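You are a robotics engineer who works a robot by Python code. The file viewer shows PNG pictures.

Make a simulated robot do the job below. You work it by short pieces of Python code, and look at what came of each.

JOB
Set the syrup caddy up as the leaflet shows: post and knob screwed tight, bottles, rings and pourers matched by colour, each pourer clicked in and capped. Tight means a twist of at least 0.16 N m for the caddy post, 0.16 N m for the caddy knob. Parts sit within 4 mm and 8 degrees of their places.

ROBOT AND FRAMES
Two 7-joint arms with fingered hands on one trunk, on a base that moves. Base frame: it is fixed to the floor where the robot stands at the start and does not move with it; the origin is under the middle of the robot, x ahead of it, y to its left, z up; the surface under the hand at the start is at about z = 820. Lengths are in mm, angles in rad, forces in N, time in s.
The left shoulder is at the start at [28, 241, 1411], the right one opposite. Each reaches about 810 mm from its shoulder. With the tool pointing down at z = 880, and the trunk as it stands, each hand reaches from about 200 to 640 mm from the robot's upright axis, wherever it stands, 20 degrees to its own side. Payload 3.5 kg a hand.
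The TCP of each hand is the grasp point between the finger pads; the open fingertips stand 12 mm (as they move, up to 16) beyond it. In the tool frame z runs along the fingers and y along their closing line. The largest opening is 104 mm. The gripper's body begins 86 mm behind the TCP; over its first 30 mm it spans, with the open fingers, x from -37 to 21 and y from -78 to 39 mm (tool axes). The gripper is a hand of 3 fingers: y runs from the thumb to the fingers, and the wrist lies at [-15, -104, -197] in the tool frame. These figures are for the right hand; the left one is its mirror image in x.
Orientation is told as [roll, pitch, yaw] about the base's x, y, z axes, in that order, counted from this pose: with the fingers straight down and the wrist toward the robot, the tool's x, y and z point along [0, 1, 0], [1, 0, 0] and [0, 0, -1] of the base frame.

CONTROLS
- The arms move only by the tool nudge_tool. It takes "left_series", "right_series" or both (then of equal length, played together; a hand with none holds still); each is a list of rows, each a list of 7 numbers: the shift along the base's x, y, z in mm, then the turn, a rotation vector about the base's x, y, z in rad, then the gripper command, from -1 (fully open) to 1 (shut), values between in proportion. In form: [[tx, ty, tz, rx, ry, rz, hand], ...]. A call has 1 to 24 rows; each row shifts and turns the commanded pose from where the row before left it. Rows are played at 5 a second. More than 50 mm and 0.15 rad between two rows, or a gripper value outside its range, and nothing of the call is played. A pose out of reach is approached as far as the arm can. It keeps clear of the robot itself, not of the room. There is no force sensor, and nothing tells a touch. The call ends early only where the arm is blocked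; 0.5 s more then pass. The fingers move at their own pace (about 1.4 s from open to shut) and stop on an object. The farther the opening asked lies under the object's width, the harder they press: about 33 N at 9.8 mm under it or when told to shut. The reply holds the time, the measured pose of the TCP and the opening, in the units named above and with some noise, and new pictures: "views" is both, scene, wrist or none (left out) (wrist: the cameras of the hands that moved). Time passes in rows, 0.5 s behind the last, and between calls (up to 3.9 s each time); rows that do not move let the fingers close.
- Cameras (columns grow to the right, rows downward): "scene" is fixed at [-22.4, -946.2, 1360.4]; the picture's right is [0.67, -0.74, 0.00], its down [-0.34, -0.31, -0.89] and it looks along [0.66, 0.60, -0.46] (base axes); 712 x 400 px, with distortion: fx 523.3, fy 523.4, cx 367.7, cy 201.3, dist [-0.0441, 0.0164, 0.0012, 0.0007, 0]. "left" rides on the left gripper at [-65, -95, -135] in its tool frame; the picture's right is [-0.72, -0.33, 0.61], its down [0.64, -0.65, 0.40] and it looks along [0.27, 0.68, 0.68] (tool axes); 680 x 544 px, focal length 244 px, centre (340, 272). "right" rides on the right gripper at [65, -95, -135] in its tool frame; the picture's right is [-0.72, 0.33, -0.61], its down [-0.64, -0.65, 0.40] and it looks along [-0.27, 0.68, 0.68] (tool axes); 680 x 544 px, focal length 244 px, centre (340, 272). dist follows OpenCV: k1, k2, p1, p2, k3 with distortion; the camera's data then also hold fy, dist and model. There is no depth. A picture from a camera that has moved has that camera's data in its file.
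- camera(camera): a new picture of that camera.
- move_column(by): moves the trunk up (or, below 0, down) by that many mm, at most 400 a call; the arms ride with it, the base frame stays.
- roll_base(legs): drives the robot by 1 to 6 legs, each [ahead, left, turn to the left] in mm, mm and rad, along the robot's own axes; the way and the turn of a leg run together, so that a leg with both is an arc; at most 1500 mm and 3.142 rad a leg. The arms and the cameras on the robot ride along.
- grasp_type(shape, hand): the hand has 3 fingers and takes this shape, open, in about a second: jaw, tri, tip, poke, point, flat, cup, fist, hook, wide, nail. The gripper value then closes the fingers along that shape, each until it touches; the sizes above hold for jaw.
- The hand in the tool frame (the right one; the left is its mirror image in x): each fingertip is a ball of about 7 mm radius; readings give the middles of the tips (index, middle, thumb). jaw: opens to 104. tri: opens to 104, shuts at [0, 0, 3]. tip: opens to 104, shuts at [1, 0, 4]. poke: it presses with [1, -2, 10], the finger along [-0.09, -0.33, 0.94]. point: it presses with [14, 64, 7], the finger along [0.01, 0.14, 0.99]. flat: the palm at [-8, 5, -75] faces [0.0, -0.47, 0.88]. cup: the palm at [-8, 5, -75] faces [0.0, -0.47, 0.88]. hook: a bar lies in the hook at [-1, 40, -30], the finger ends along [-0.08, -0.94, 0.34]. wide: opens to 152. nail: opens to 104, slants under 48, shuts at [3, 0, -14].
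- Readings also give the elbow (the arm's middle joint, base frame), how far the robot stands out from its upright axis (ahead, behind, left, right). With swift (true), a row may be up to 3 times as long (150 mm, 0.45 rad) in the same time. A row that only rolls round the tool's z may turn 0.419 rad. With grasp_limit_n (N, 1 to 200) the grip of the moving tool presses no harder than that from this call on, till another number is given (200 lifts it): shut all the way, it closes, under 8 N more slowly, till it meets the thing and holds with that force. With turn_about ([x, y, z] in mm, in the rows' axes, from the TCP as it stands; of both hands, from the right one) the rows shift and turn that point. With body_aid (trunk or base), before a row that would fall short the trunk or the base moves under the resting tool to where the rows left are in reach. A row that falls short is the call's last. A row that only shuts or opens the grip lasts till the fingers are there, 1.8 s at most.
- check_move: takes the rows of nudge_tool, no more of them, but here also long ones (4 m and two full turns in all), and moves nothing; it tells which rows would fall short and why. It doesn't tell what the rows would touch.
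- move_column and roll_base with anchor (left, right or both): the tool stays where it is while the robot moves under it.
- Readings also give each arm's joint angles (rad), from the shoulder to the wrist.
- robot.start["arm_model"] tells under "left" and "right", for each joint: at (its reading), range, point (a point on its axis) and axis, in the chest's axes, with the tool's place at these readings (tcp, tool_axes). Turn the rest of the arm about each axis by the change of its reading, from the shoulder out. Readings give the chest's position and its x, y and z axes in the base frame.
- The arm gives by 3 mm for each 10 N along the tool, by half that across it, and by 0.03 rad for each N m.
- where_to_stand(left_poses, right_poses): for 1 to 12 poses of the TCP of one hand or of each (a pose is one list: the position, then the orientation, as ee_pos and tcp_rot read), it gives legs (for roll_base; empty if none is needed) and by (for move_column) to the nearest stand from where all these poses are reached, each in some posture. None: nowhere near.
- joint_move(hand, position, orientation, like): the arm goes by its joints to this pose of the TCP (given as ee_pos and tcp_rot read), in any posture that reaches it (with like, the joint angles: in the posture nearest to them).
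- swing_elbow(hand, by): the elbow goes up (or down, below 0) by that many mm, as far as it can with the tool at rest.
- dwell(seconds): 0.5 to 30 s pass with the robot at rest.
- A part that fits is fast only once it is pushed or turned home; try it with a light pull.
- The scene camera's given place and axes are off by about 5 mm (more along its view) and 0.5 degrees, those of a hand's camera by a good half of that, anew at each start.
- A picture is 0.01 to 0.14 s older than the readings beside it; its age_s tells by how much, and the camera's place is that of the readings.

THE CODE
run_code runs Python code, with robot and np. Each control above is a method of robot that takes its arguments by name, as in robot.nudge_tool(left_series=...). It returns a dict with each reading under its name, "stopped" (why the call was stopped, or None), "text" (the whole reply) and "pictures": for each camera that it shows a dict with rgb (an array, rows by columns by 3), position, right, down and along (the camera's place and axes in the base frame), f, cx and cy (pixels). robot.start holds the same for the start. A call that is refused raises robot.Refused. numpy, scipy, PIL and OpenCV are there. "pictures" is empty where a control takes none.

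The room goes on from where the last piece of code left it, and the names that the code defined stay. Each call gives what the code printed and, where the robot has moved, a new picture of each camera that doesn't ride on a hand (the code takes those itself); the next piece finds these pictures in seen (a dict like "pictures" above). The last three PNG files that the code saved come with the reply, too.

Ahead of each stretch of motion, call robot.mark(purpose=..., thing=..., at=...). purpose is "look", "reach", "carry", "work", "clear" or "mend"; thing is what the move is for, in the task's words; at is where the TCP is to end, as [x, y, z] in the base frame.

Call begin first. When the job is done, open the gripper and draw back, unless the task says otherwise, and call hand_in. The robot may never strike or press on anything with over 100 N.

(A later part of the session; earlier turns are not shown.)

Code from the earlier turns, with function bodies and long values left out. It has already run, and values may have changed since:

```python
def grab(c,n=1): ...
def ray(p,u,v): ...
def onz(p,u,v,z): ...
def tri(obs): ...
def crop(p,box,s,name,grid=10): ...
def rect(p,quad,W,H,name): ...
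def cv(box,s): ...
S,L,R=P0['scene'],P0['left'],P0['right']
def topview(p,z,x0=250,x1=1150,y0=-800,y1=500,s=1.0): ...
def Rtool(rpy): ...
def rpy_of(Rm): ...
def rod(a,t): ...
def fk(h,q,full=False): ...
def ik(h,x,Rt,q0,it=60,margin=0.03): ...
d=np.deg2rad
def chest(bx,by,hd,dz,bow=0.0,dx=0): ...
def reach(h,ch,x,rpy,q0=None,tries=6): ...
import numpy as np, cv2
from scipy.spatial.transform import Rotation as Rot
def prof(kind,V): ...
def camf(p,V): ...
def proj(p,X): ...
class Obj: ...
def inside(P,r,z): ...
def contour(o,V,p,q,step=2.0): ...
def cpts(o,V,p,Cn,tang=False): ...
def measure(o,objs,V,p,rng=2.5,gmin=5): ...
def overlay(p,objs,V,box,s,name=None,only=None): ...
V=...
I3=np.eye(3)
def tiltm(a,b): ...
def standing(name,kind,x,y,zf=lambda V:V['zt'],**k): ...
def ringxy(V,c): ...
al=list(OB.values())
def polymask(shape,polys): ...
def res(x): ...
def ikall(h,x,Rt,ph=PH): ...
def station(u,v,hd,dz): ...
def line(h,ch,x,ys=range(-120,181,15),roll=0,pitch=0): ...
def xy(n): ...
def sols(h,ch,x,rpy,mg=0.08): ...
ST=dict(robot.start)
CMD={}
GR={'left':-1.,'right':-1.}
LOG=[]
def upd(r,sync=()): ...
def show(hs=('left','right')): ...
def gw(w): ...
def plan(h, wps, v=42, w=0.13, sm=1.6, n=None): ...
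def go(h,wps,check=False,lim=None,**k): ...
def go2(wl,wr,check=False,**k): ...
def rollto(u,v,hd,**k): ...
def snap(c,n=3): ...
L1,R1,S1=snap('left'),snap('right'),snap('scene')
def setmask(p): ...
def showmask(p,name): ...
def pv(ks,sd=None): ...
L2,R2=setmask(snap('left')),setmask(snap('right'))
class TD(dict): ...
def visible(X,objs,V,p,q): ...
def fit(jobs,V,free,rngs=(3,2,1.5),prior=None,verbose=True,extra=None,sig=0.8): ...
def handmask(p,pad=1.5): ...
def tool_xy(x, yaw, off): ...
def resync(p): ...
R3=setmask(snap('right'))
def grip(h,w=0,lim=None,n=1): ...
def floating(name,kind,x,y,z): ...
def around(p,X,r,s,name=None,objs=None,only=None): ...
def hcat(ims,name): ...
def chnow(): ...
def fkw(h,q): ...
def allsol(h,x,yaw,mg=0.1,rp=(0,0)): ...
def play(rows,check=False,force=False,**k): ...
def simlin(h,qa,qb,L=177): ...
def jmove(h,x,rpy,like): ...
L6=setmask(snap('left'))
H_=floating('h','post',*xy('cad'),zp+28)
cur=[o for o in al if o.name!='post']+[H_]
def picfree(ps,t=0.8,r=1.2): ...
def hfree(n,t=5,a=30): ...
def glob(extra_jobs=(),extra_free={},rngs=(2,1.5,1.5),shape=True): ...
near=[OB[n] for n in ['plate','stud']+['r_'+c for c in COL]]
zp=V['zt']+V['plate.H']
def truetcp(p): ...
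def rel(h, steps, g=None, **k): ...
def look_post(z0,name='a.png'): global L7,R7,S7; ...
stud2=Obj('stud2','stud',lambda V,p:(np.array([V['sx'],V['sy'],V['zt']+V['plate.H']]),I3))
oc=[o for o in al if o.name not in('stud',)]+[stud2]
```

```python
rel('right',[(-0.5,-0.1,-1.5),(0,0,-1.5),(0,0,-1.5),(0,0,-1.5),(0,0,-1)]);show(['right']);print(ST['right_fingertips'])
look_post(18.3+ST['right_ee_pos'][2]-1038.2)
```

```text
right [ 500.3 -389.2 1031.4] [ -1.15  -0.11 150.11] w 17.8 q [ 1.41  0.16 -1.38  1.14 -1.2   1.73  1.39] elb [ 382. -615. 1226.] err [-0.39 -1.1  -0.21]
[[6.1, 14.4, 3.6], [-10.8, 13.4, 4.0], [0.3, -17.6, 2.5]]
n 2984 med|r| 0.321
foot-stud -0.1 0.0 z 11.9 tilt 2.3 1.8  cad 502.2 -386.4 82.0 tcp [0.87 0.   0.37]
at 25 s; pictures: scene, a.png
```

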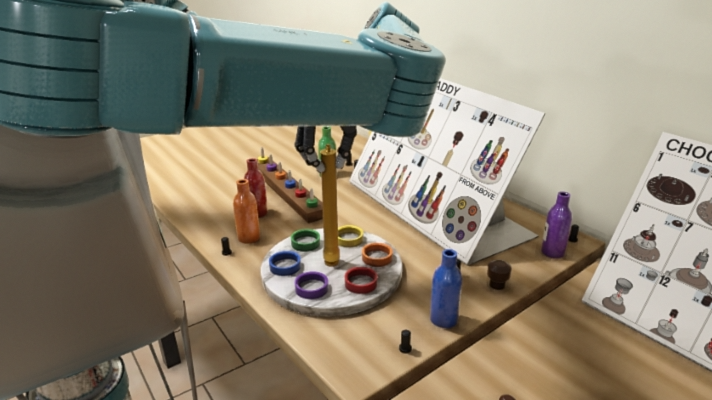

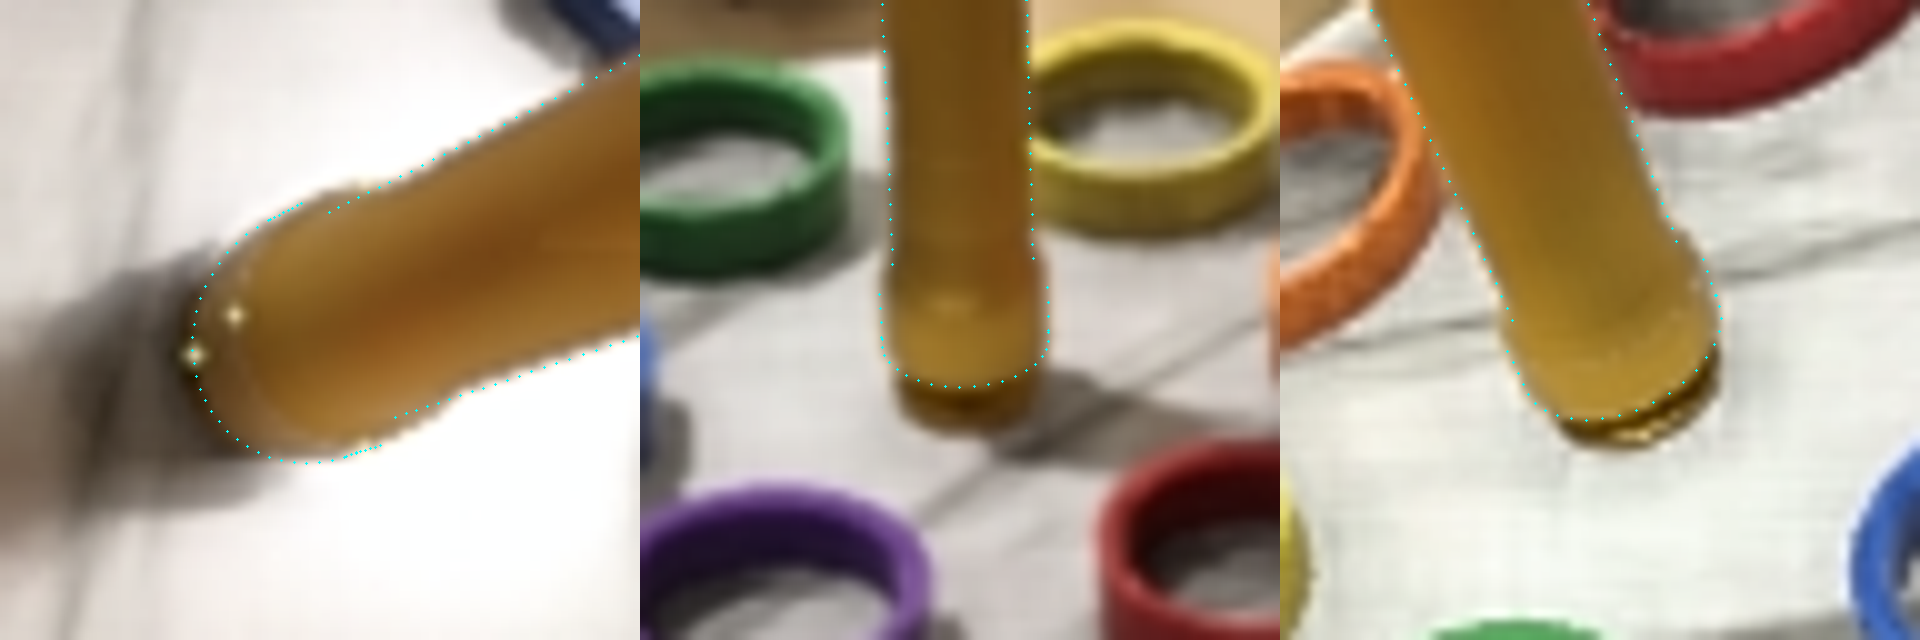

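```python
rel('right',[(0,0,-2),(0,0,-2),(0,0,-1.5)]);show(['right']);print(ST['right_fingertips'])
look_post(11.9+ST['right_ee_pos'][2]-1031.6)
print(LOG[-1]['text'])
```

```text
right [ 501.4 -388.5 1027.6] [ -1.26  -0.11 150.23] w 17.8 q [ 1.41  0.16 -1.38  1.13 -1.2   1.73  1.38] elb [ 385. -613. 1223.] err [ 0.71 -0.4   1.49]
[[6.1, 14.4, 3.6], [-10.8, 13.4, 4.0], [1.1, -16.8, 3.1]]
n 3110 med|r| 0.285
foot-stud -0.1 0.1 z 9.2 tilt -1.1 -0.5  cad 502.2 -386.4 82.1 tcp [1.   0.41 2.37]
time: 26.0
left_ee_pos: [500.4, -109.6, 1074.2]
left_tcp_rot: [0.005, -0.001, -0.784]
left_grip_width: 72.3
left_shape: jaw
left_fingertips: [[-5.7, 41.1, 3.9], [10.9, 42.2, 4.2], [0.4, -43.3, 3.0]]
left_joint angles: [0.756, 1.342, -0.679, 2.353, 1.265, -1.089, 0.314]
left_elbow: [280.9, 202.1, 1236.5]
right_ee_pos: [501.4, -388.5, 1027.6]
right_tcp_rot: [-0.022, -0.002, 2.622]
right_grip_width: 17.8
right_shape: jaw
right_fingertips: [[6.1, 14.4, 3.6], [-10.8, 13.4, 4.0], [1.1, -16.8, 3.1]]
right_joint angles: [1.407, 0.157, -1.384, 1.133, -1.204, 1.728, 1.379]
right_elbow: [385.0, -613.3, 1223.1]
right joints allow a turn about the tool's z of: [1.396, -4.712]
trunk travel left (down, up): [-384.0, 370.0]
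robot x, y, heading: [83.0, -307.5, -0.145]
stands out: [586.0, 240.0, 601.0, 331.0]
chest position: [108.4, -310.2, 1290.3]
chest axes: [[0.9871, -0.1445, -0.0697], [0.1449, 0.9895, 0.0001], [0.0689, -0.0101, 0.9976]]
at 26 s; pictures: scene, a.png
```

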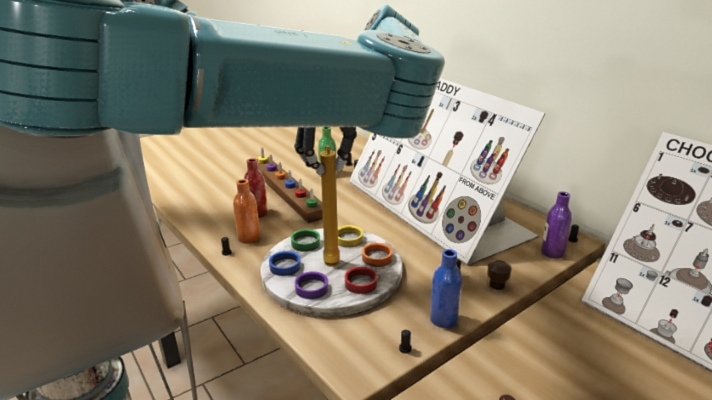

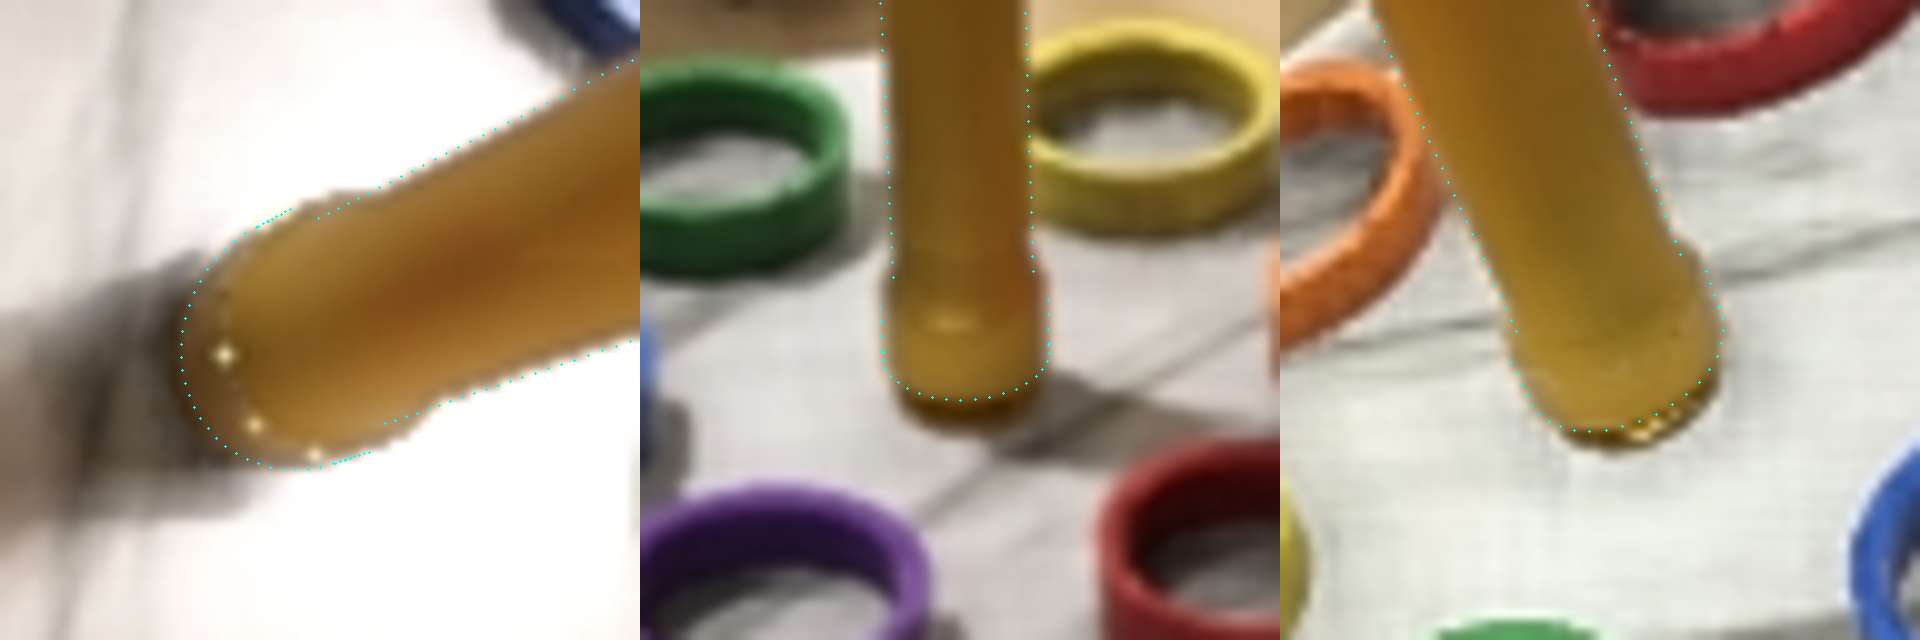

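```python
AXIS=np.array([V['cad.x'],V['cad.y']])-(truetcp(R7)[0]-CMD['right'][0])[:2]*0.7
def screwrows(h,ang,dz=0,step=0.145,g=None,axis=None):
    axis=AXIS if axis is None else axis
    n=int(np.ceil(abs(ang)/step))+1;w=np.ones(n);w[0]=w[-1]=0.5;w/=w.sum()
    p=CMD[h][0].copy();rows=[]
    for f in w:
        a=ang*f;q=np.r_[axis+rod(np.array([0,0,1.]),a)[:2,:2]@(p[:2]-axis),p[2]+dz*f]
        rows.append([float(v) for v in (*(q-p),0,0,a,GR[h] if g is None else g)]);p=q
    return rows
print(AXIS-CMD['right'][0][:2])
for a in (-80,-90,-100,-120,-150,-190):
    print(a,play({'right':screwrows('right',d(a))},check=True).split('\n')[0])
for a in (30,60,100,150):
    print(a,play({'right':screwrows('right',d(a))},check=True).split('\n')[0])
```

```text
[0.79 1.45]
-80 every row is in reach
-90 every row is in reach
-100 every row is in reach
-120 right hand would fall short: row 16 (row 16: joint 5, 7 at its end (1 is at the shoulder); short by 1.0 mm and 0.07 rad; another posture of the arm reaches the last pose; with body_aid the robot looks for a place from which the rows are in reach)
-150 right hand would fall short: row 16, 17, 18, 19, 20 (row 16: joint 5, 7 at its end (1 is at the shoulder); short by 1.0 mm and 0.14 rad; another posture of the arm reaches the last pose; with body_aid the robot looks for a place from which the rows are in reach)
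-190 right hand would fall short: row 15, 16, 17, 18, 19, 20, 21, 22, 23, 24 (row 15: joint 5, 7 at its end (1 is at the shoulder); short by 1.0 mm and 0.105 rad; another posture of the arm reaches the last pose; with body_aid the robot looks for a place from which the rows are in reach)
30 every row is in reach
60 every row is in reach
100 every row is in reach
150 every row is in reach
at 26 s; pictures: scene
```

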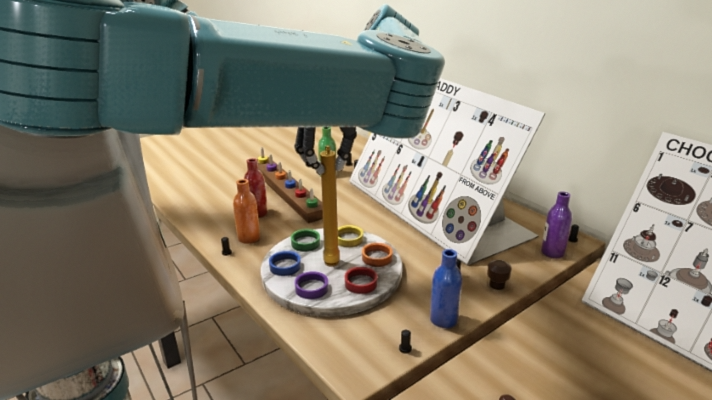

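```python
robot.mark(purpose='work',thing='caddy post',at=[502,-387,1022])
play({'right':screwrows('right',d(-78),-0.8)});show(['right']);print(ST['right_fingertips'])
look_post(8.5)
print([l for l in LOG[-1]['text'].split('\n') if 'allow' in l])
```

```text
right [ 501.  -385.7 1029. ] [-1.43 -0.23 72.02] w 18.1 q [ 1.35  0.57 -1.42  1.86 -1.73  0.99  2.97] elb [ 329. -726. 1216.] err [1.1  0.48 3.69]
[[6.1, 14.4, 3.6], [-10.9, 14.2, 2.2], [-0.1, -16.8, 1.7]]
n 3045 med|r| 0.277
foot-stud -0.2 -0.1 z 9.0 tilt 0.0 -0.1  cad 502.3 -386.3 82.1 tcp [0.66 0.4  2.91]
["right joints allow a turn about the tool's z of: [0.0, -6.109]"]
at 29 s; pictures: scene, a.png
```

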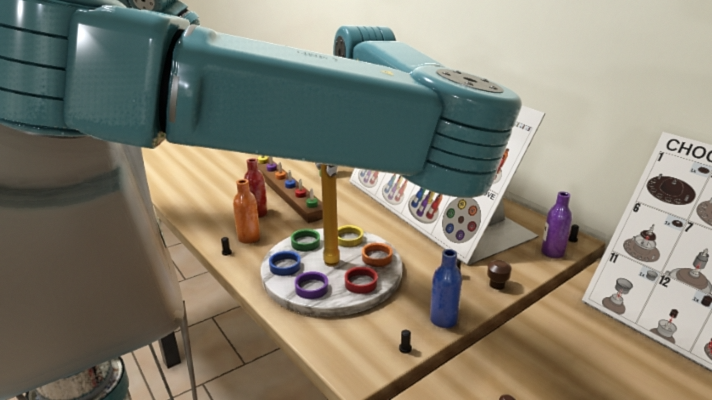

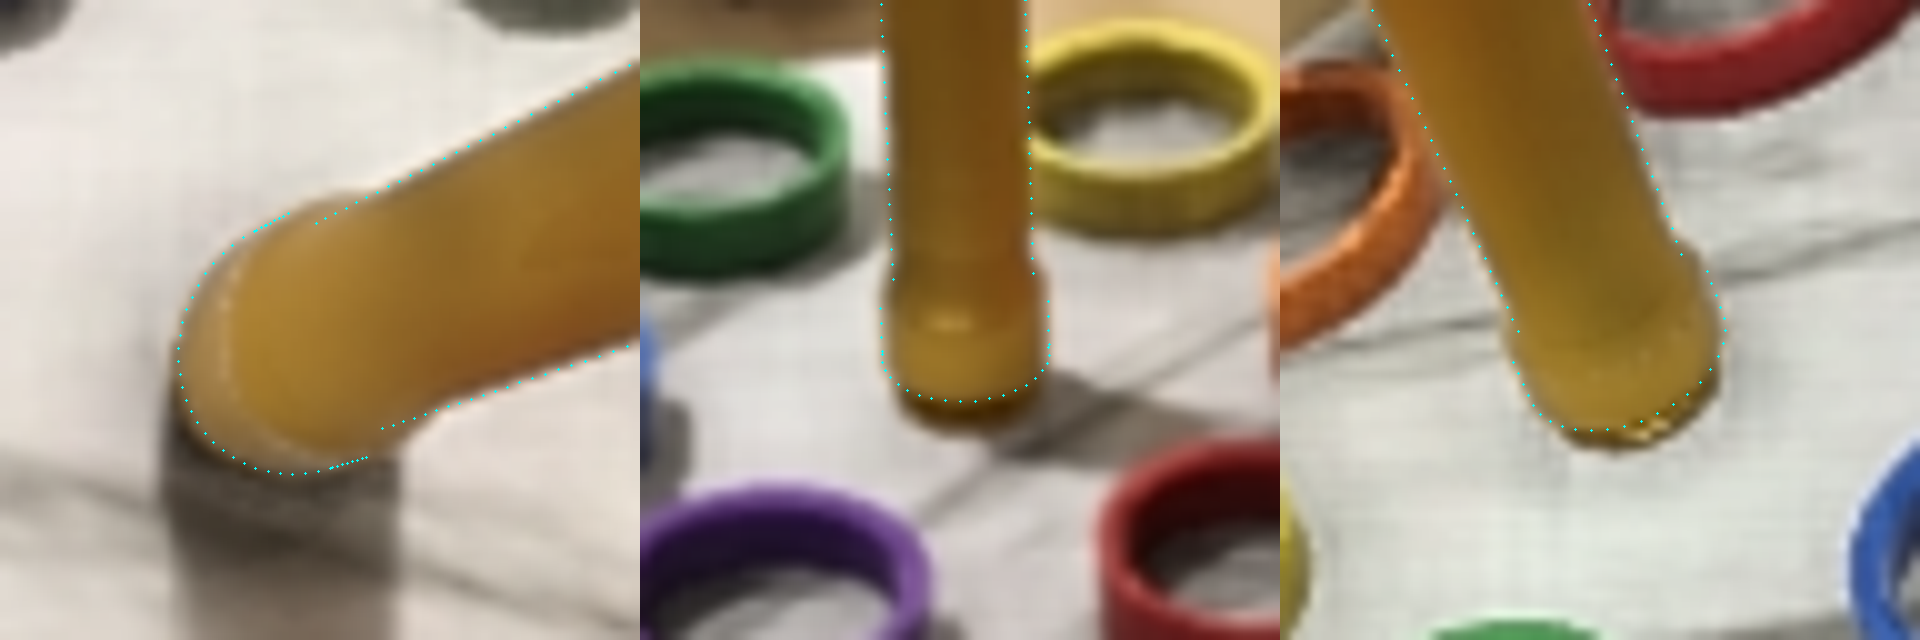

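```python
HIST=[(S7,L7)]
def rollrows(h,ang,step=0.28,dz=0,g=None,first=None):
    n=int(np.ceil(abs(ang)/step))+1;w=np.ones(n);w[0]=w[-1]=0.5;w/=w.sum()
    return [[0.,0.,float(dz*f),0.,0.,float(ang*f),GR[h] if g is None else g] for f in w]
p_,R_=CMD['right'];rv=Rot.from_matrix(Rtool([0,0,rpy_of(R_)[2]])@R_.T).as_rotvec();dxy=AXIS-p_[:2];print(rv,dxy)
pre=[[0,0,2.,0,0,0,gw(50)],[float(dxy[0]),float(dxy[1]),0,*map(float,rv),gw(50)]]
for a in (228,270,300,330):
    try: print(a,play({'right':pre+rollrows('right',d(a),0.3,0,gw(50))},check=True).split('\n')[0])
    except Exception as e: print(a,e)
for a in range(90,421,30):
    A=allsol('right',[*AXIS,1026],a);A=A[(A[:,1]<1.57)&(A[:,12]==1)]
    if len(A): print(a,A[:,8].min().round(2),A[:,8].max().round(2),A[A[:,7].argmax(),:12].round(2))
```

```text
[0.01 0.02 0.  ] [ 1.58 -0.47]
228 every row is in reach
270 every row is in reach
300 every row is in reach
330 every row is in reach
90 0.28 2.44 [   1.7     0.48   -1.86    1.67   -1.09    0.78    2.36    0.64    1.82  298.48 -356.36   27.36]
120 0.63 2.44 [   1.54    0.34   -1.63    1.37   -1.02    1.26    1.8     0.74    1.61  313.32 -314.97  -12.04]
150 1.05 2.51 [   1.67    0.11   -1.89    1.09   -0.77    1.5     1.23    0.5     1.88  321.97 -247.1    22.26]
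180 1.61 2.51 [   1.75   -0.12   -2.12    0.9    -0.68    1.7     0.71    0.29    2.16  314.38 -181.33   39.54]
210 2.02 2.44 [   1.76   -0.21   -2.1     0.91   -0.91    1.83    0.33    0.18    2.16  307.38 -153.35   39.25]
240 2.02 2.44 [   1.8    -0.22   -2.08    1.12   -1.15    1.82    0.02    0.18    2.16  304.49 -150.83   52.45]
270 1.95 2.51 [   1.86   -0.17   -2.06    1.4    -1.41    1.73   -0.25    0.23    2.16  304.86 -165.26   70.13]
300 1.82 2.65 [   1.86   -0.05   -2.01    1.69   -1.73    1.66   -0.52    0.35    2.09  310.6  -199.19   74.62]
330 1.54 2.86 [   1.9     0.09   -2.03    1.94   -2.      1.48   -0.84    0.49    2.09  310.69 -241.51   85.  ]
360 0.98 2.65 [   1.46    0.39   -1.62    2.08   -2.42    1.54   -1.58    0.44    1.54  307.85 -328.47  -33.61]
390 0.49 2.51 [   1.06    0.48   -1.17    2.07   -2.41    1.41   -2.43    0.44    1.12  270.08 -355.82 -126.04]
420 0.07 2.44 [   0.61    0.04   -0.44    1.92   -2.44    1.79    2.75    0.22    0.28  213.97 -240.12 -232.6 ]
at 29 s; pictures: scene
```

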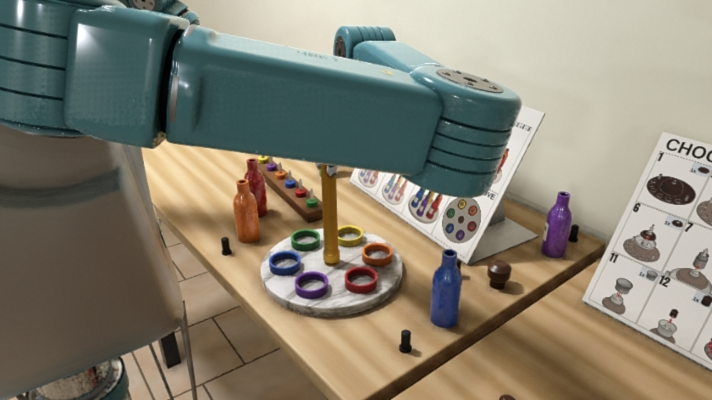

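```python
grip('right',50)
pre=[[float(dxy[0]),float(dxy[1]),1.5,*map(float,rv),gw(50)]]
play({'right':pre+rollrows('right',d(310),0.27,0,gw(50))});show(['right']);print(ST['time'],ST['right_fingertips'])
look_post(9);HIST.append((S7,L7))
around(R7,truetcp(R7)[0],60,6,'b.png',only=[H_])
```

```text
right [ 500.8 -387.2 1027.6] [ 0.11 -0.06 21.83] w 49.4 q [ 1.85  0.43 -2.01  2.1  -2.29  0.98 -1.7 ] elb [ 359. -690. 1330.] err [-0.68 -0.55  0.79]
35.3 [[6.0, 31.9, 4.4], [-10.7, 32.1, 3.3], [-0.2, -33.1, 3.2]]
n 3129 med|r| 0.263
foot-stud -0.2 0.0 z 8.7 tilt 1.5 0.4  cad 502.3 -386.3 82.1 tcp [-0.77  0.35  0.57]
at 35 s; pictures: scene, a.png, b.png
```

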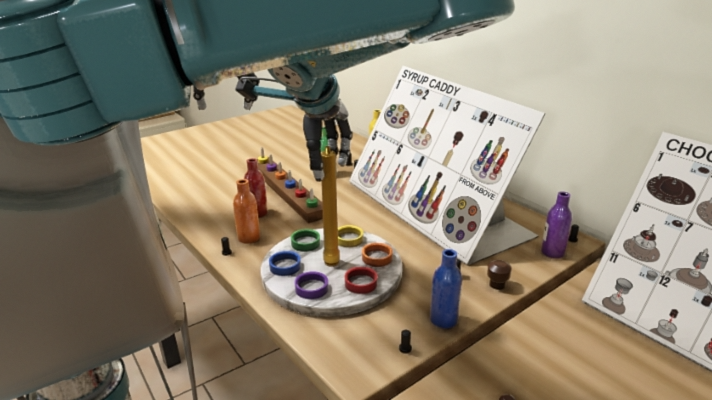

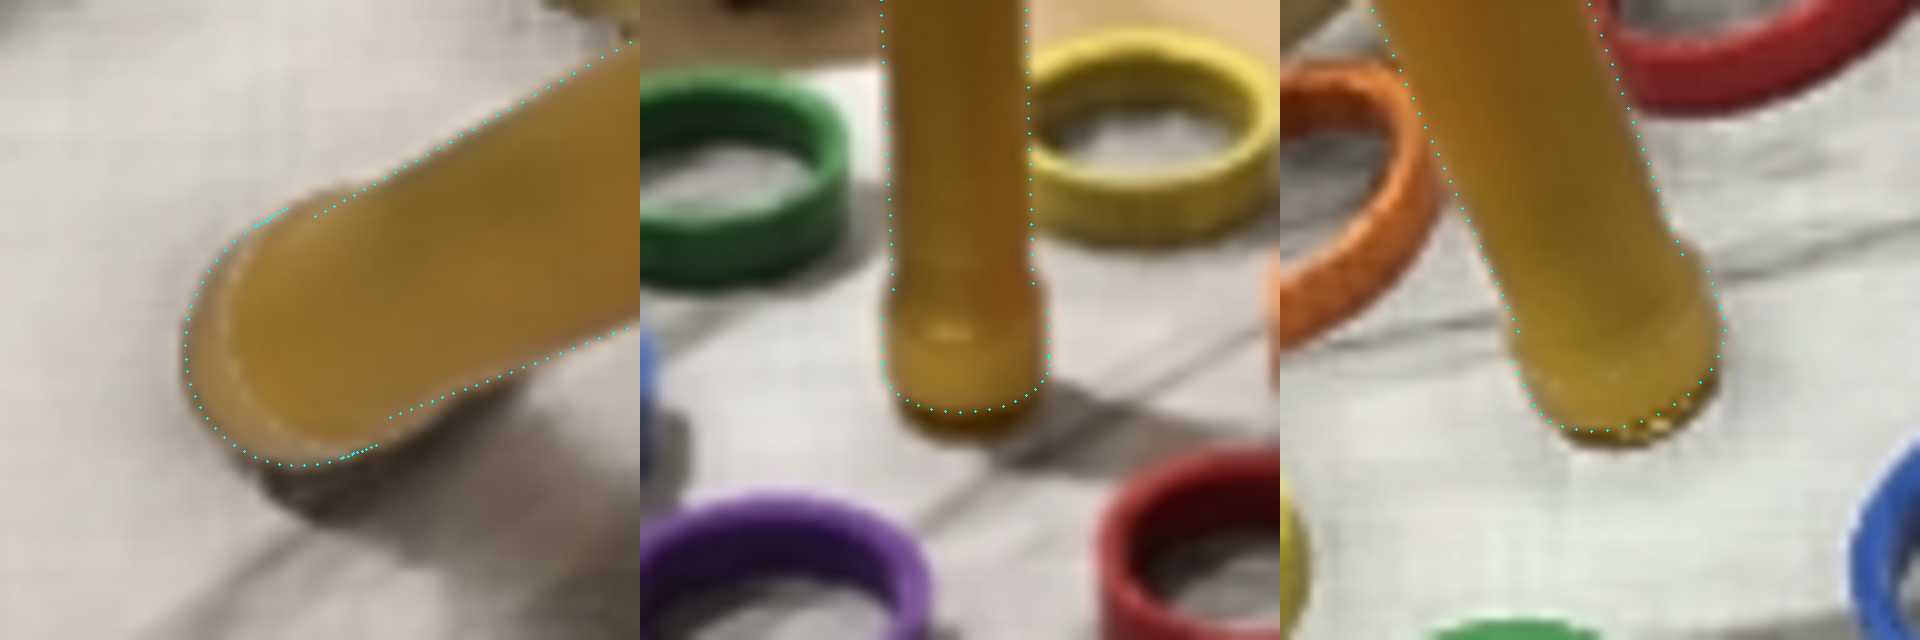

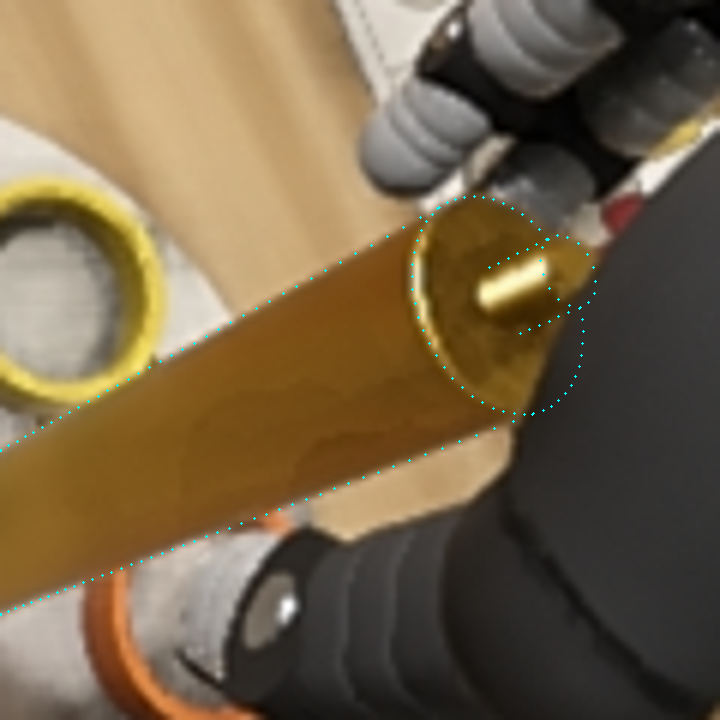

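```python
off=(np.array([V['cad.x'],V['cad.y']])-truetcp(R7)[0][:2]);print('axis - tcp',off)
rel('right',[(0.6,0,0)],g=gw(40))
grip('right',0,20);print(ST['right_grip_width'],ST['right_fingertips'])
play({'right':rollrows('right',d(-150),0.2,-2.0)});show(['right']);print(ST['right_fingertips'])
look_post(8);HIST.append((S7,L7))
```

```text
axis - tcp [1.61 0.04]
17.5 [[5.6, 16.1, 4.3], [-11.1, 15.0, 3.7], [-0.4, -18.2, 3.3]]
right [ 501.8 -385.8 1026.4] [  -0.06   -0.17 -128.11] w 15.6 q [ 1.61 -0.16 -1.79  1.04 -1.39  2.01  0.16] elb [ 393. -518. 1274.] err [-0.28  0.85  1.59]
[[5.6, 16.1, 4.3], [-10.8, 13.8, 3.3], [1.1, -17.1, 2.0]]
n 3050 med|r| 0.276
foot-stud 0.1 0.1 z 7.9 tilt -1.7 -1.7  cad 502.2 -386.5 82.1 tcp [0.39 1.4  0.51]
at 41 s; pictures: scene, a.png
```

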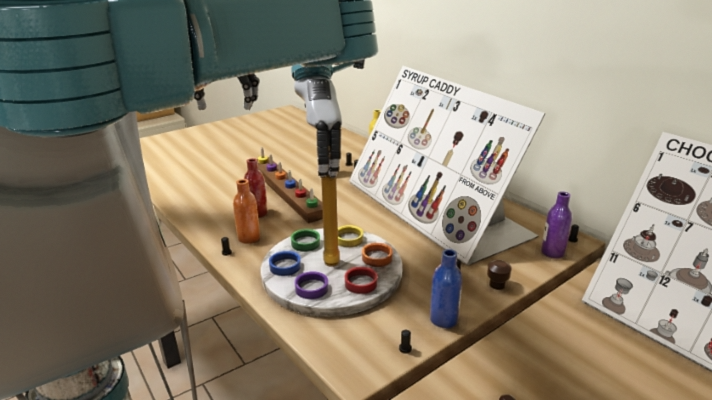

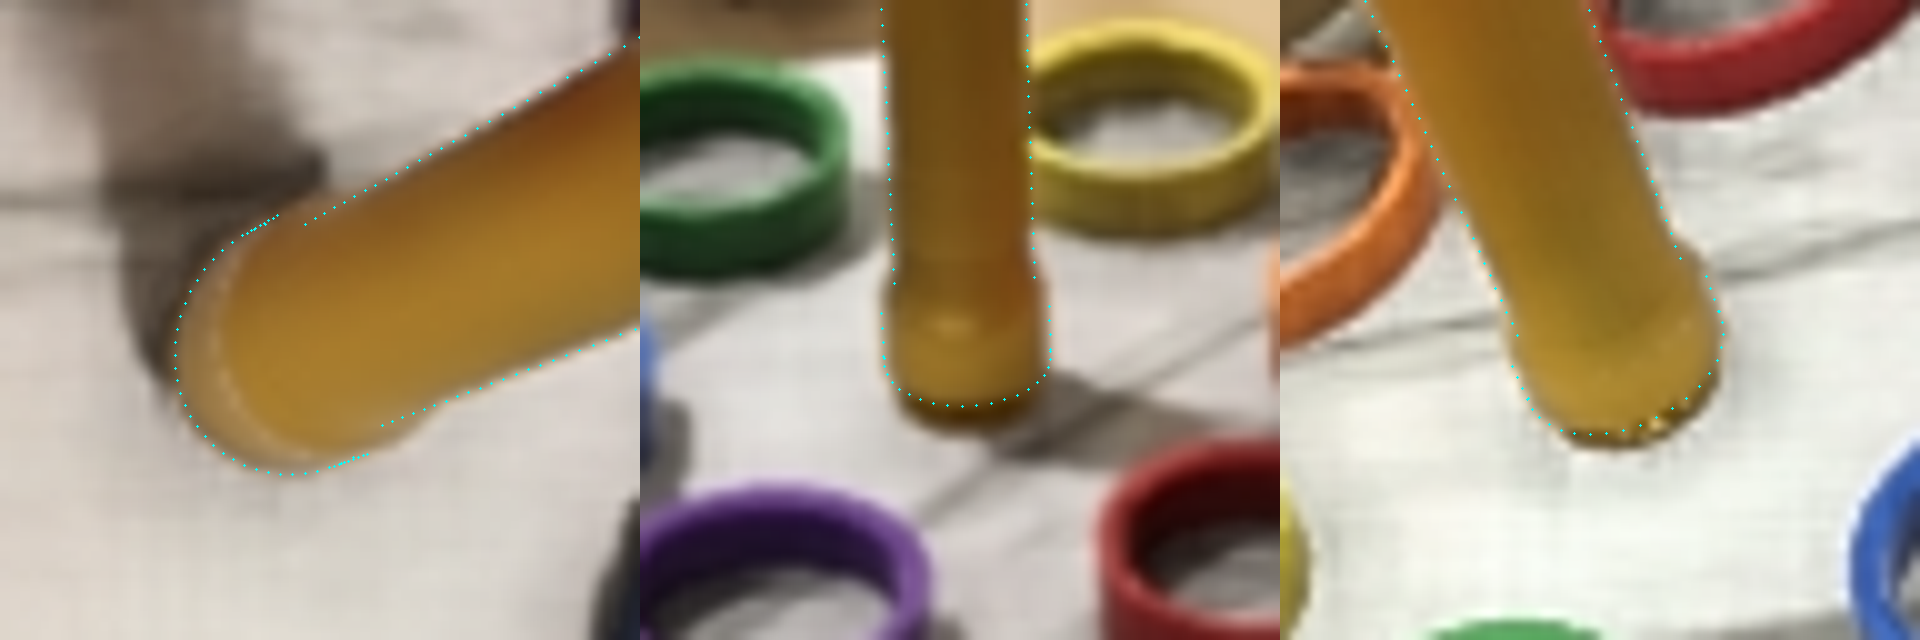

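```python
play({'right':rollrows('right',d(-152),0.22,-0.9)});show(['right']);print(ST['right_fingertips'])
look_post(7);HIST.append((S7,L7))
hcat([crop(p,(315,240,347,272),14,None,0) for p in (S,HIST[0][0],HIST[2][0],S7)],'b.png')
```

```text
right [ 501.1 -387.4 1024.5] [ 0.   -0.17 79.98] w 15.9 q [ 1.61  0.55 -1.75  1.77 -1.37  0.78  2.7 ] elb [ 343. -721. 1277.] err [-0.98 -0.75  0.59]
[[7.0, 14.5, 3.9], [-10.8, 13.8, 3.3], [-0.6, -16.6, 3.8]]
n 3108 med|r| 0.28
foot-stud -0.1 -0.0 z 7.9 tilt 1.4 -1.4  cad 502.2 -386.4 82.0 tcp [-0.51 -1.05  0.9 ]
at 45 s; pictures: scene, a.png, b.png
```

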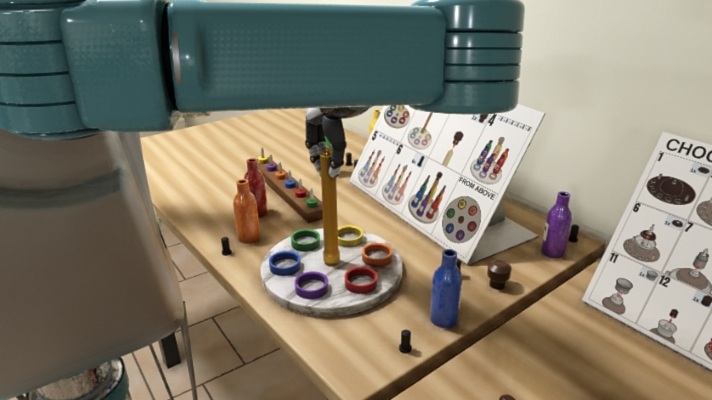

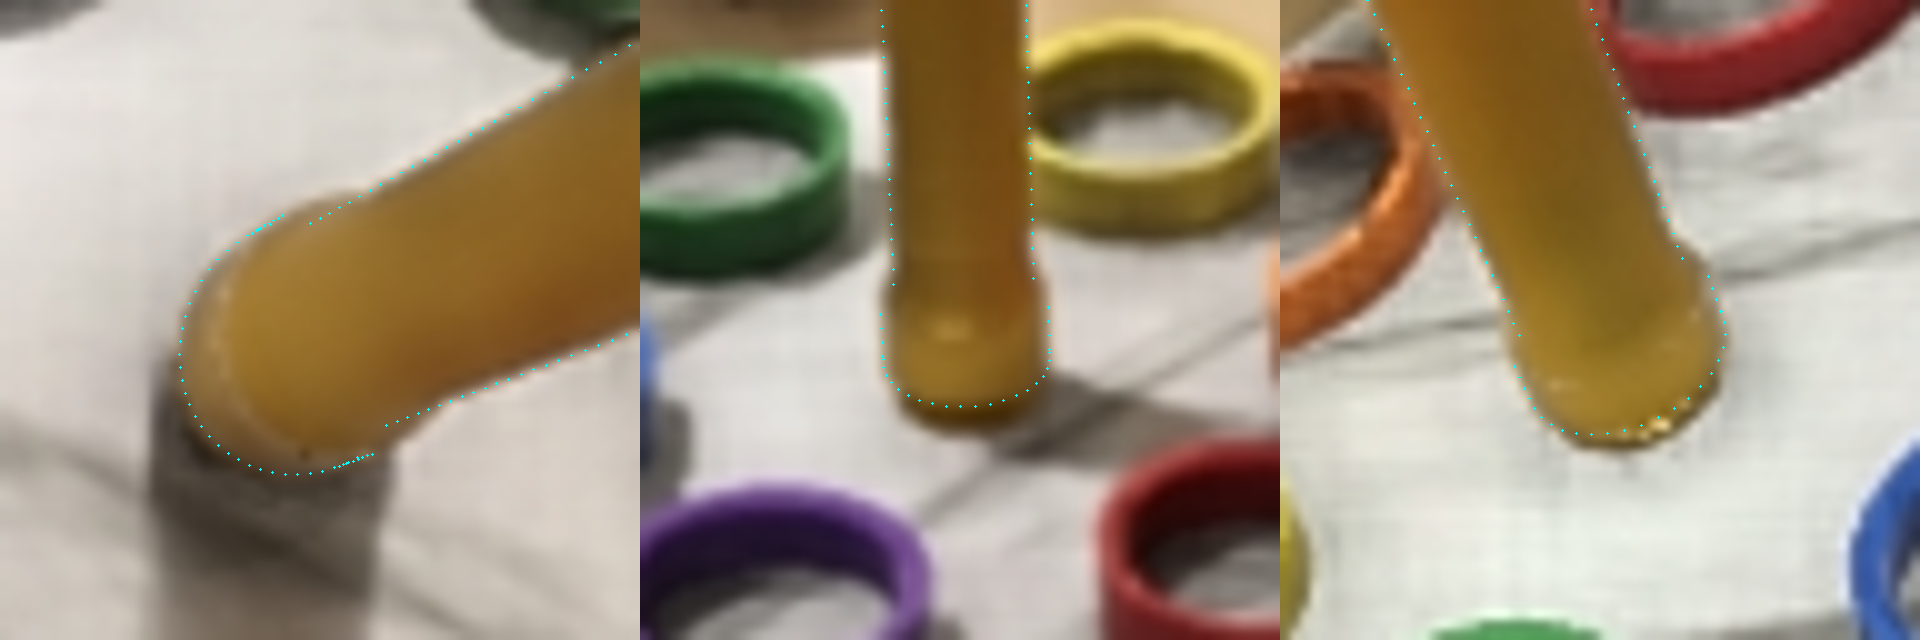

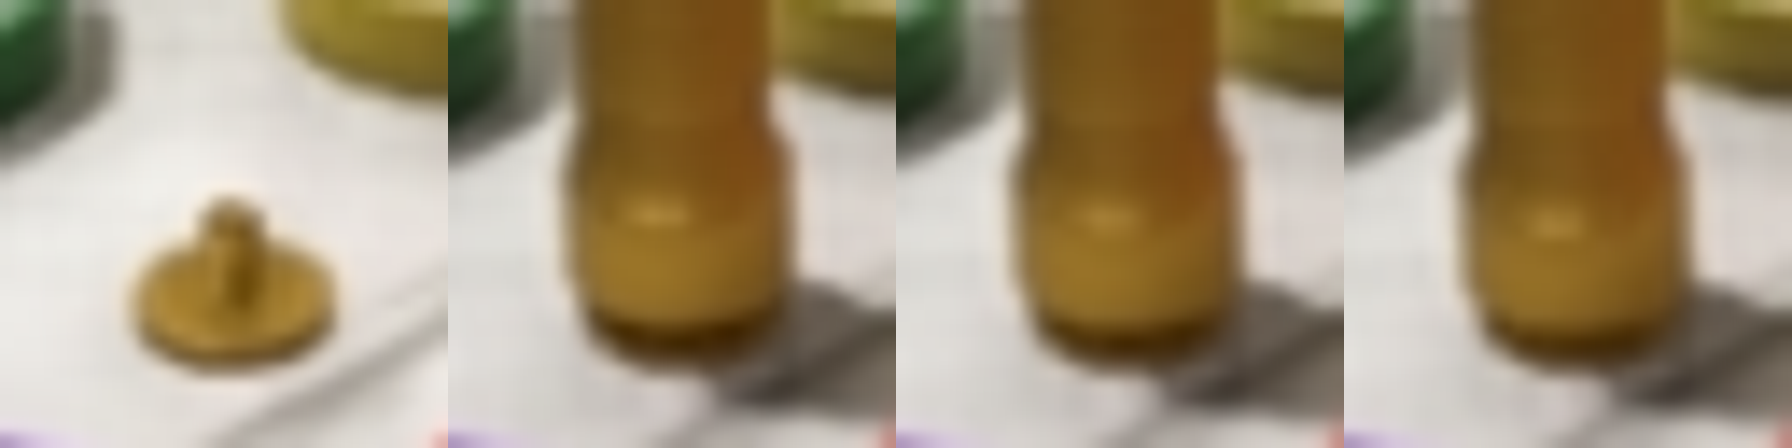

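```python
def stroke(back,fwd,dz,wopen=50,lim=None,step=0.3):
    grip('right',wopen)
    play({'right':rollrows('right',d(back),0.36,0,gw(wopen))})
    grip('right',0,lim)
    if fwd: play({'right':rollrows('right',-d(fwd),step,dz)})
def yawlag(h='right'):
    return float(Rot.from_matrix(Rtool(ST[h+'_tcp_rot'])@CMD[h][1].T).as_rotvec()[2]*1000)
stroke(318,323,-1.2);show(['right']);print(ST['time'],ST['right_fingertips'],'lag mrad',yawlag())
look_post(6.7);HIST.append((S7,L7))
```

```text
right [ 502.8 -385.1 1024. ] [-0.23 -0.11 75.11] w 13.0 q [ 1.67  0.55 -1.84  1.81 -1.42  0.69  2.84] elb [ 347. -720. 1290.] err [0.72 1.55 1.29]
56.4 [[5.2, 14.7, 4.9], [-10.6, 12.9, 3.8], [0.3, -17.4, 2.9]] lag mrad 1.9245654574352795
n 3105 med|r| 0.277
foot-stud -0.2 -0.1 z 6.9 tilt 1.5 0.3  cad 502.1 -386.4 82.1 tcp [0.33 0.19 0.51]
at 56 s; pictures: scene, a.png
```

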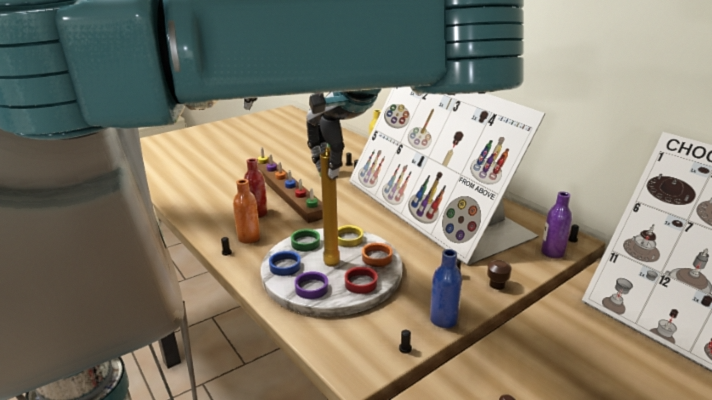

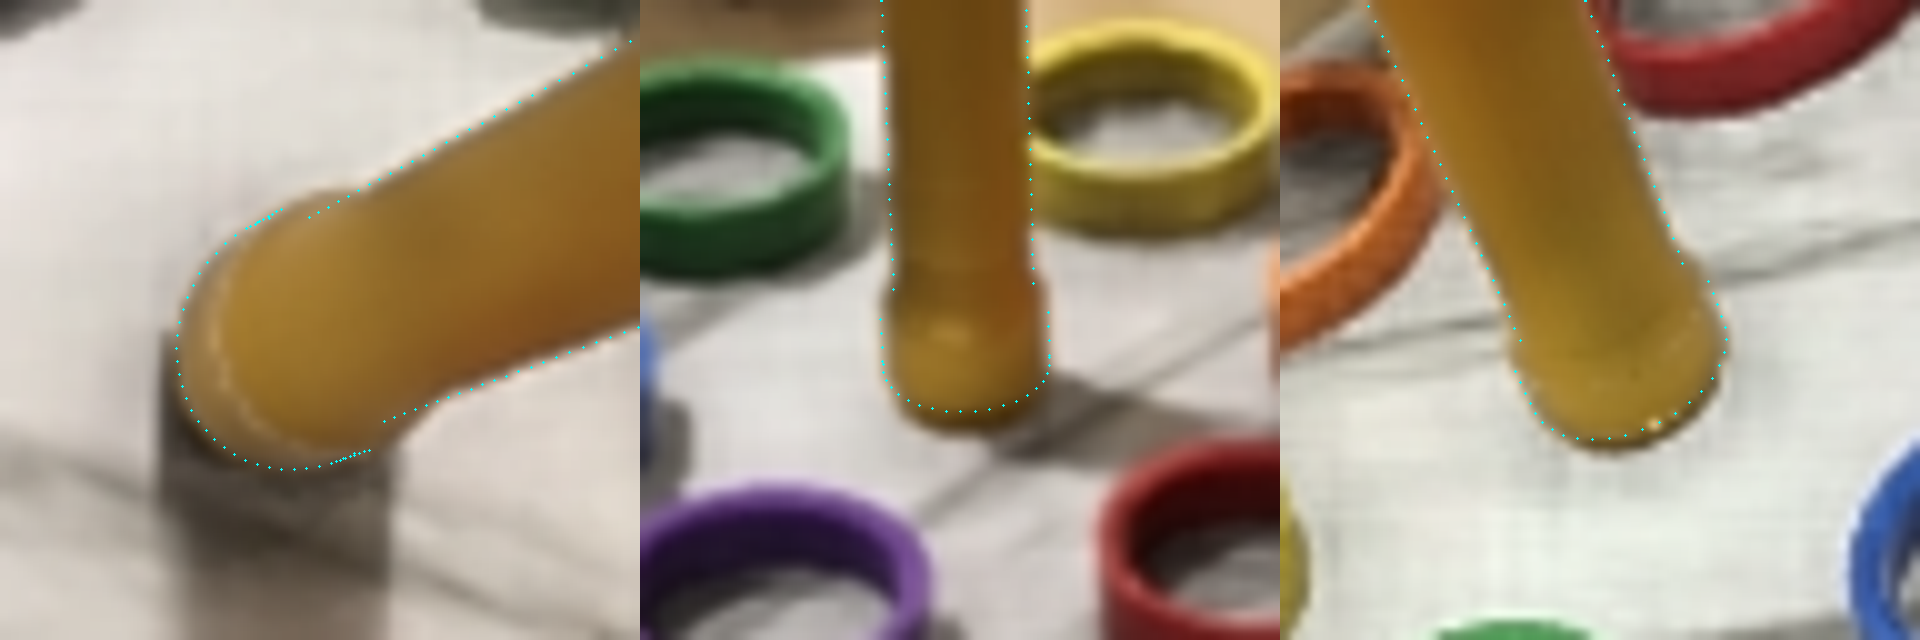

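```python
stroke(323,323,-1.1);show(['right']);print(ST['time'],ST['right_fingertips'],'lag mrad',yawlag())
look_post(5.8);HIST.append((S7,L7))
hcat([crop(p,(315,240,347,272),14,None,0) for p in (S,HIST[0][0],HIST[-2][0],S7)],'b.png')
```

```text
right [ 502.7 -387.9 1019.7] [ 0.11 -0.11 74.83] w 16.8 q [ 1.59  0.56 -1.75  1.8  -1.47  0.75  2.85] elb [ 343. -724. 1273.] err [ 0.62 -1.25 -1.91]
68.4 [[6.6, 15.7, 4.1], [-11.6, 12.0, 3.7], [1.4, -17.6, 1.6]] lag mrad -3.069429280665579
n 3096 med|r| 0.291
foot-stud -0.0 0.1 z 5.5 tilt 2.6 -1.2  cad 502.2 -386.3 82.0 tcp [ 1.55 -1.23 -0.63]
at 68 s; pictures: scene, a.png, b.png
```

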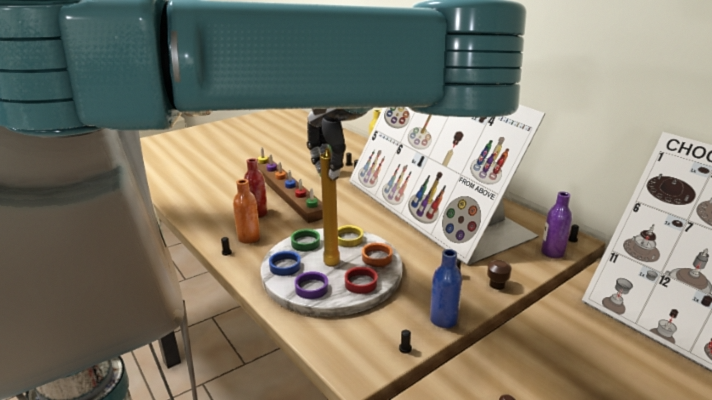

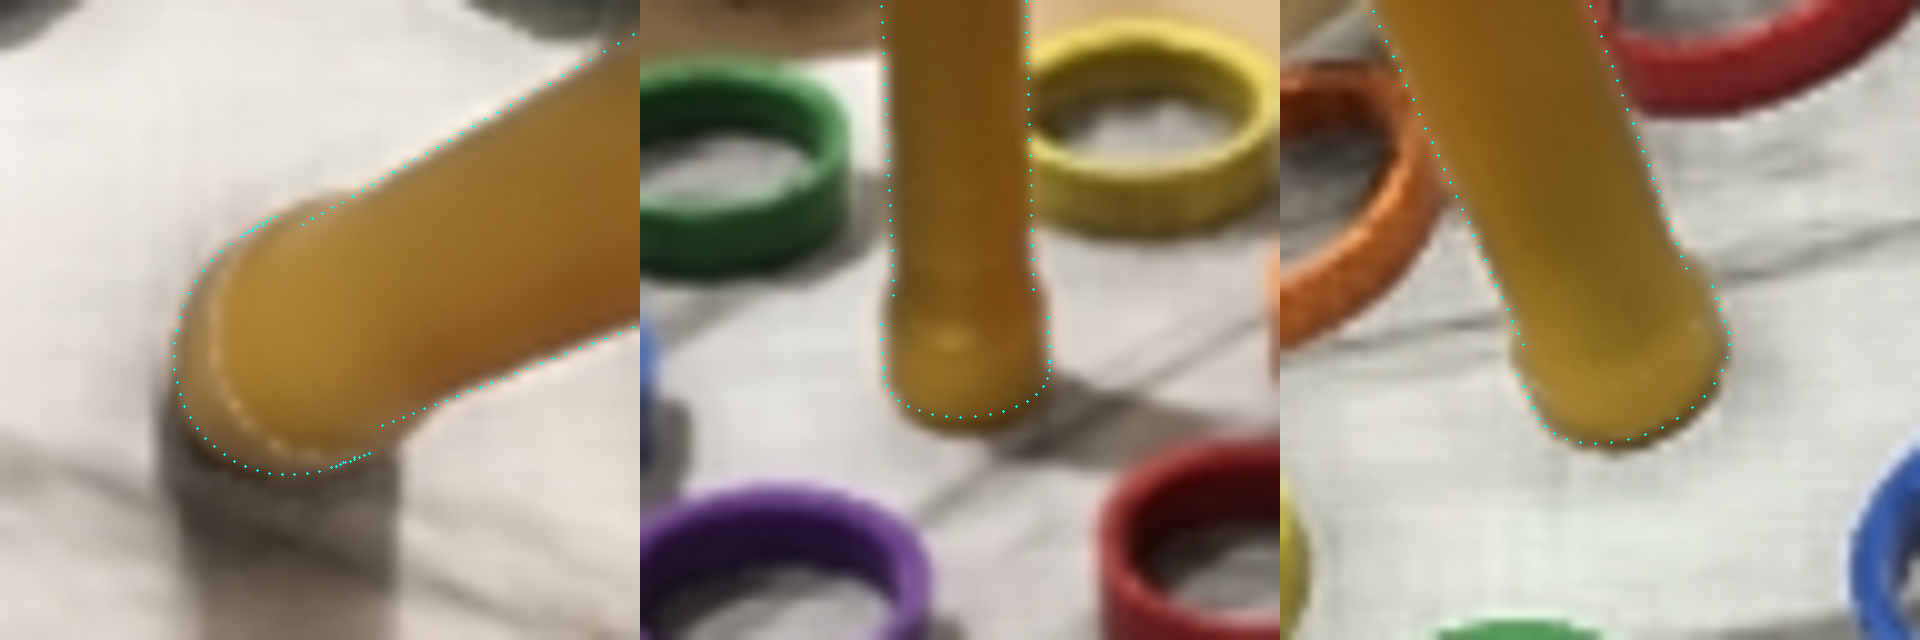

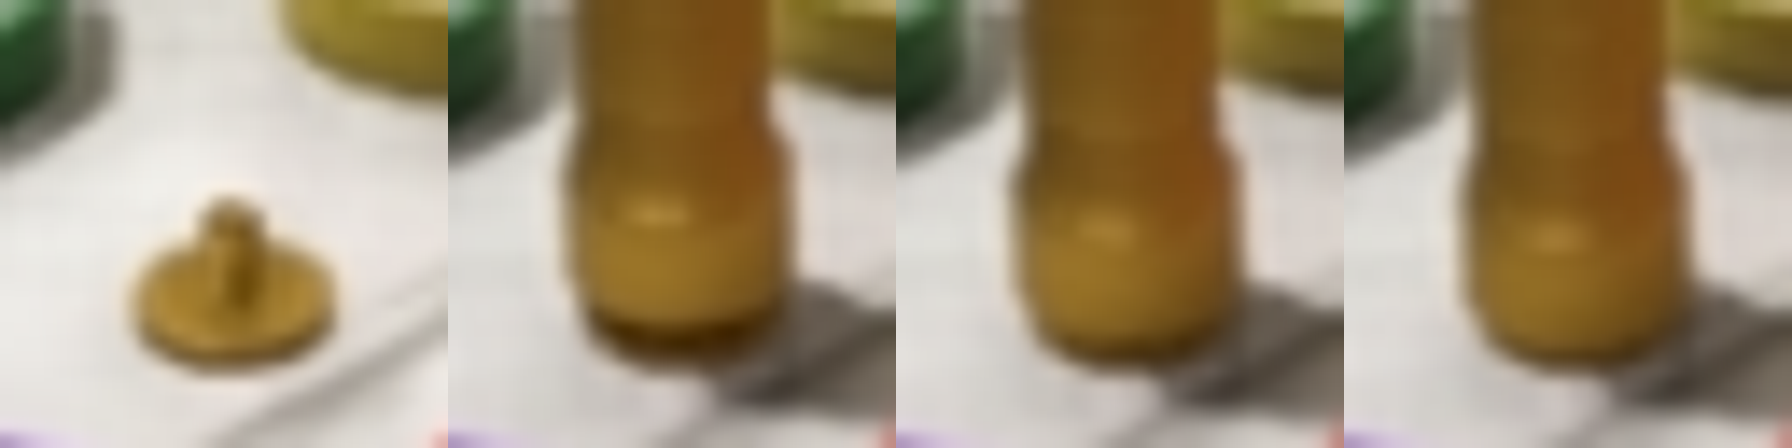

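```python
def cadcheck():
    p=snap('scene',2);W=dict(V);nr=[o for o in near if o.name!='stud']
    fit([(p,nr,cur)],W,{'cad.x':5,'cad.y':5,'cad.a':10},rngs=(3,1.5),verbose=False)
    return np.array([W['cad.x']-V['cad.x'],W['cad.y']-V['cad.y'],W['cad.a']-V['cad.a']])
print(cadcheck())
stroke(323,0,0)
print('lag0',yawlag())
for i in range(3):
    play({'right':rollrows('right',-d(107.7),0.27,-0.37)})
    c=cadcheck();print(i,'lag',round(yawlag(),1),'cad',c,ST['right_fingertips'])
    if abs(c[2])>0.6 or yawlag()>6: break
look_post(4.4);HIST.append((S7,L7))
hcat([crop(p,(315,240,347,272),14,None,0) for p in (S,HIST[0][0],HIST[-2][0],S7)],'b.png')
```

```text
[ 0.08 -0.09  0.11]
lag0 0.700391851249896
0 lag 1.4 cad [0.11 0.01 0.15] [[7.2, 16.0, 3.8], [-10.3, 14.2, 2.7], [0.0, -17.5, 2.9]]
1 lag -0.9 cad [ 0.07 -0.05  0.12] [[7.4, 15.7, 2.3], [-10.8, 12.7, 2.7], [0.0, -17.5, 2.9]]
2 lag -0.3 cad [ 0.07 -0.09  0.08] [[7.4, 15.7, 2.3], [-10.8, 12.7, 2.7], [-0.2, -16.8, 2.0]]
n 3097 med|r| 0.279
foot-stud -0.1 0.0 z 4.4 tilt 1.1 -0.8  cad 502.2 -386.3 82.1 tcp [ 0.75 -1.28 -1.31]
at 82 s; pictures: scene, a.png, b.png
```

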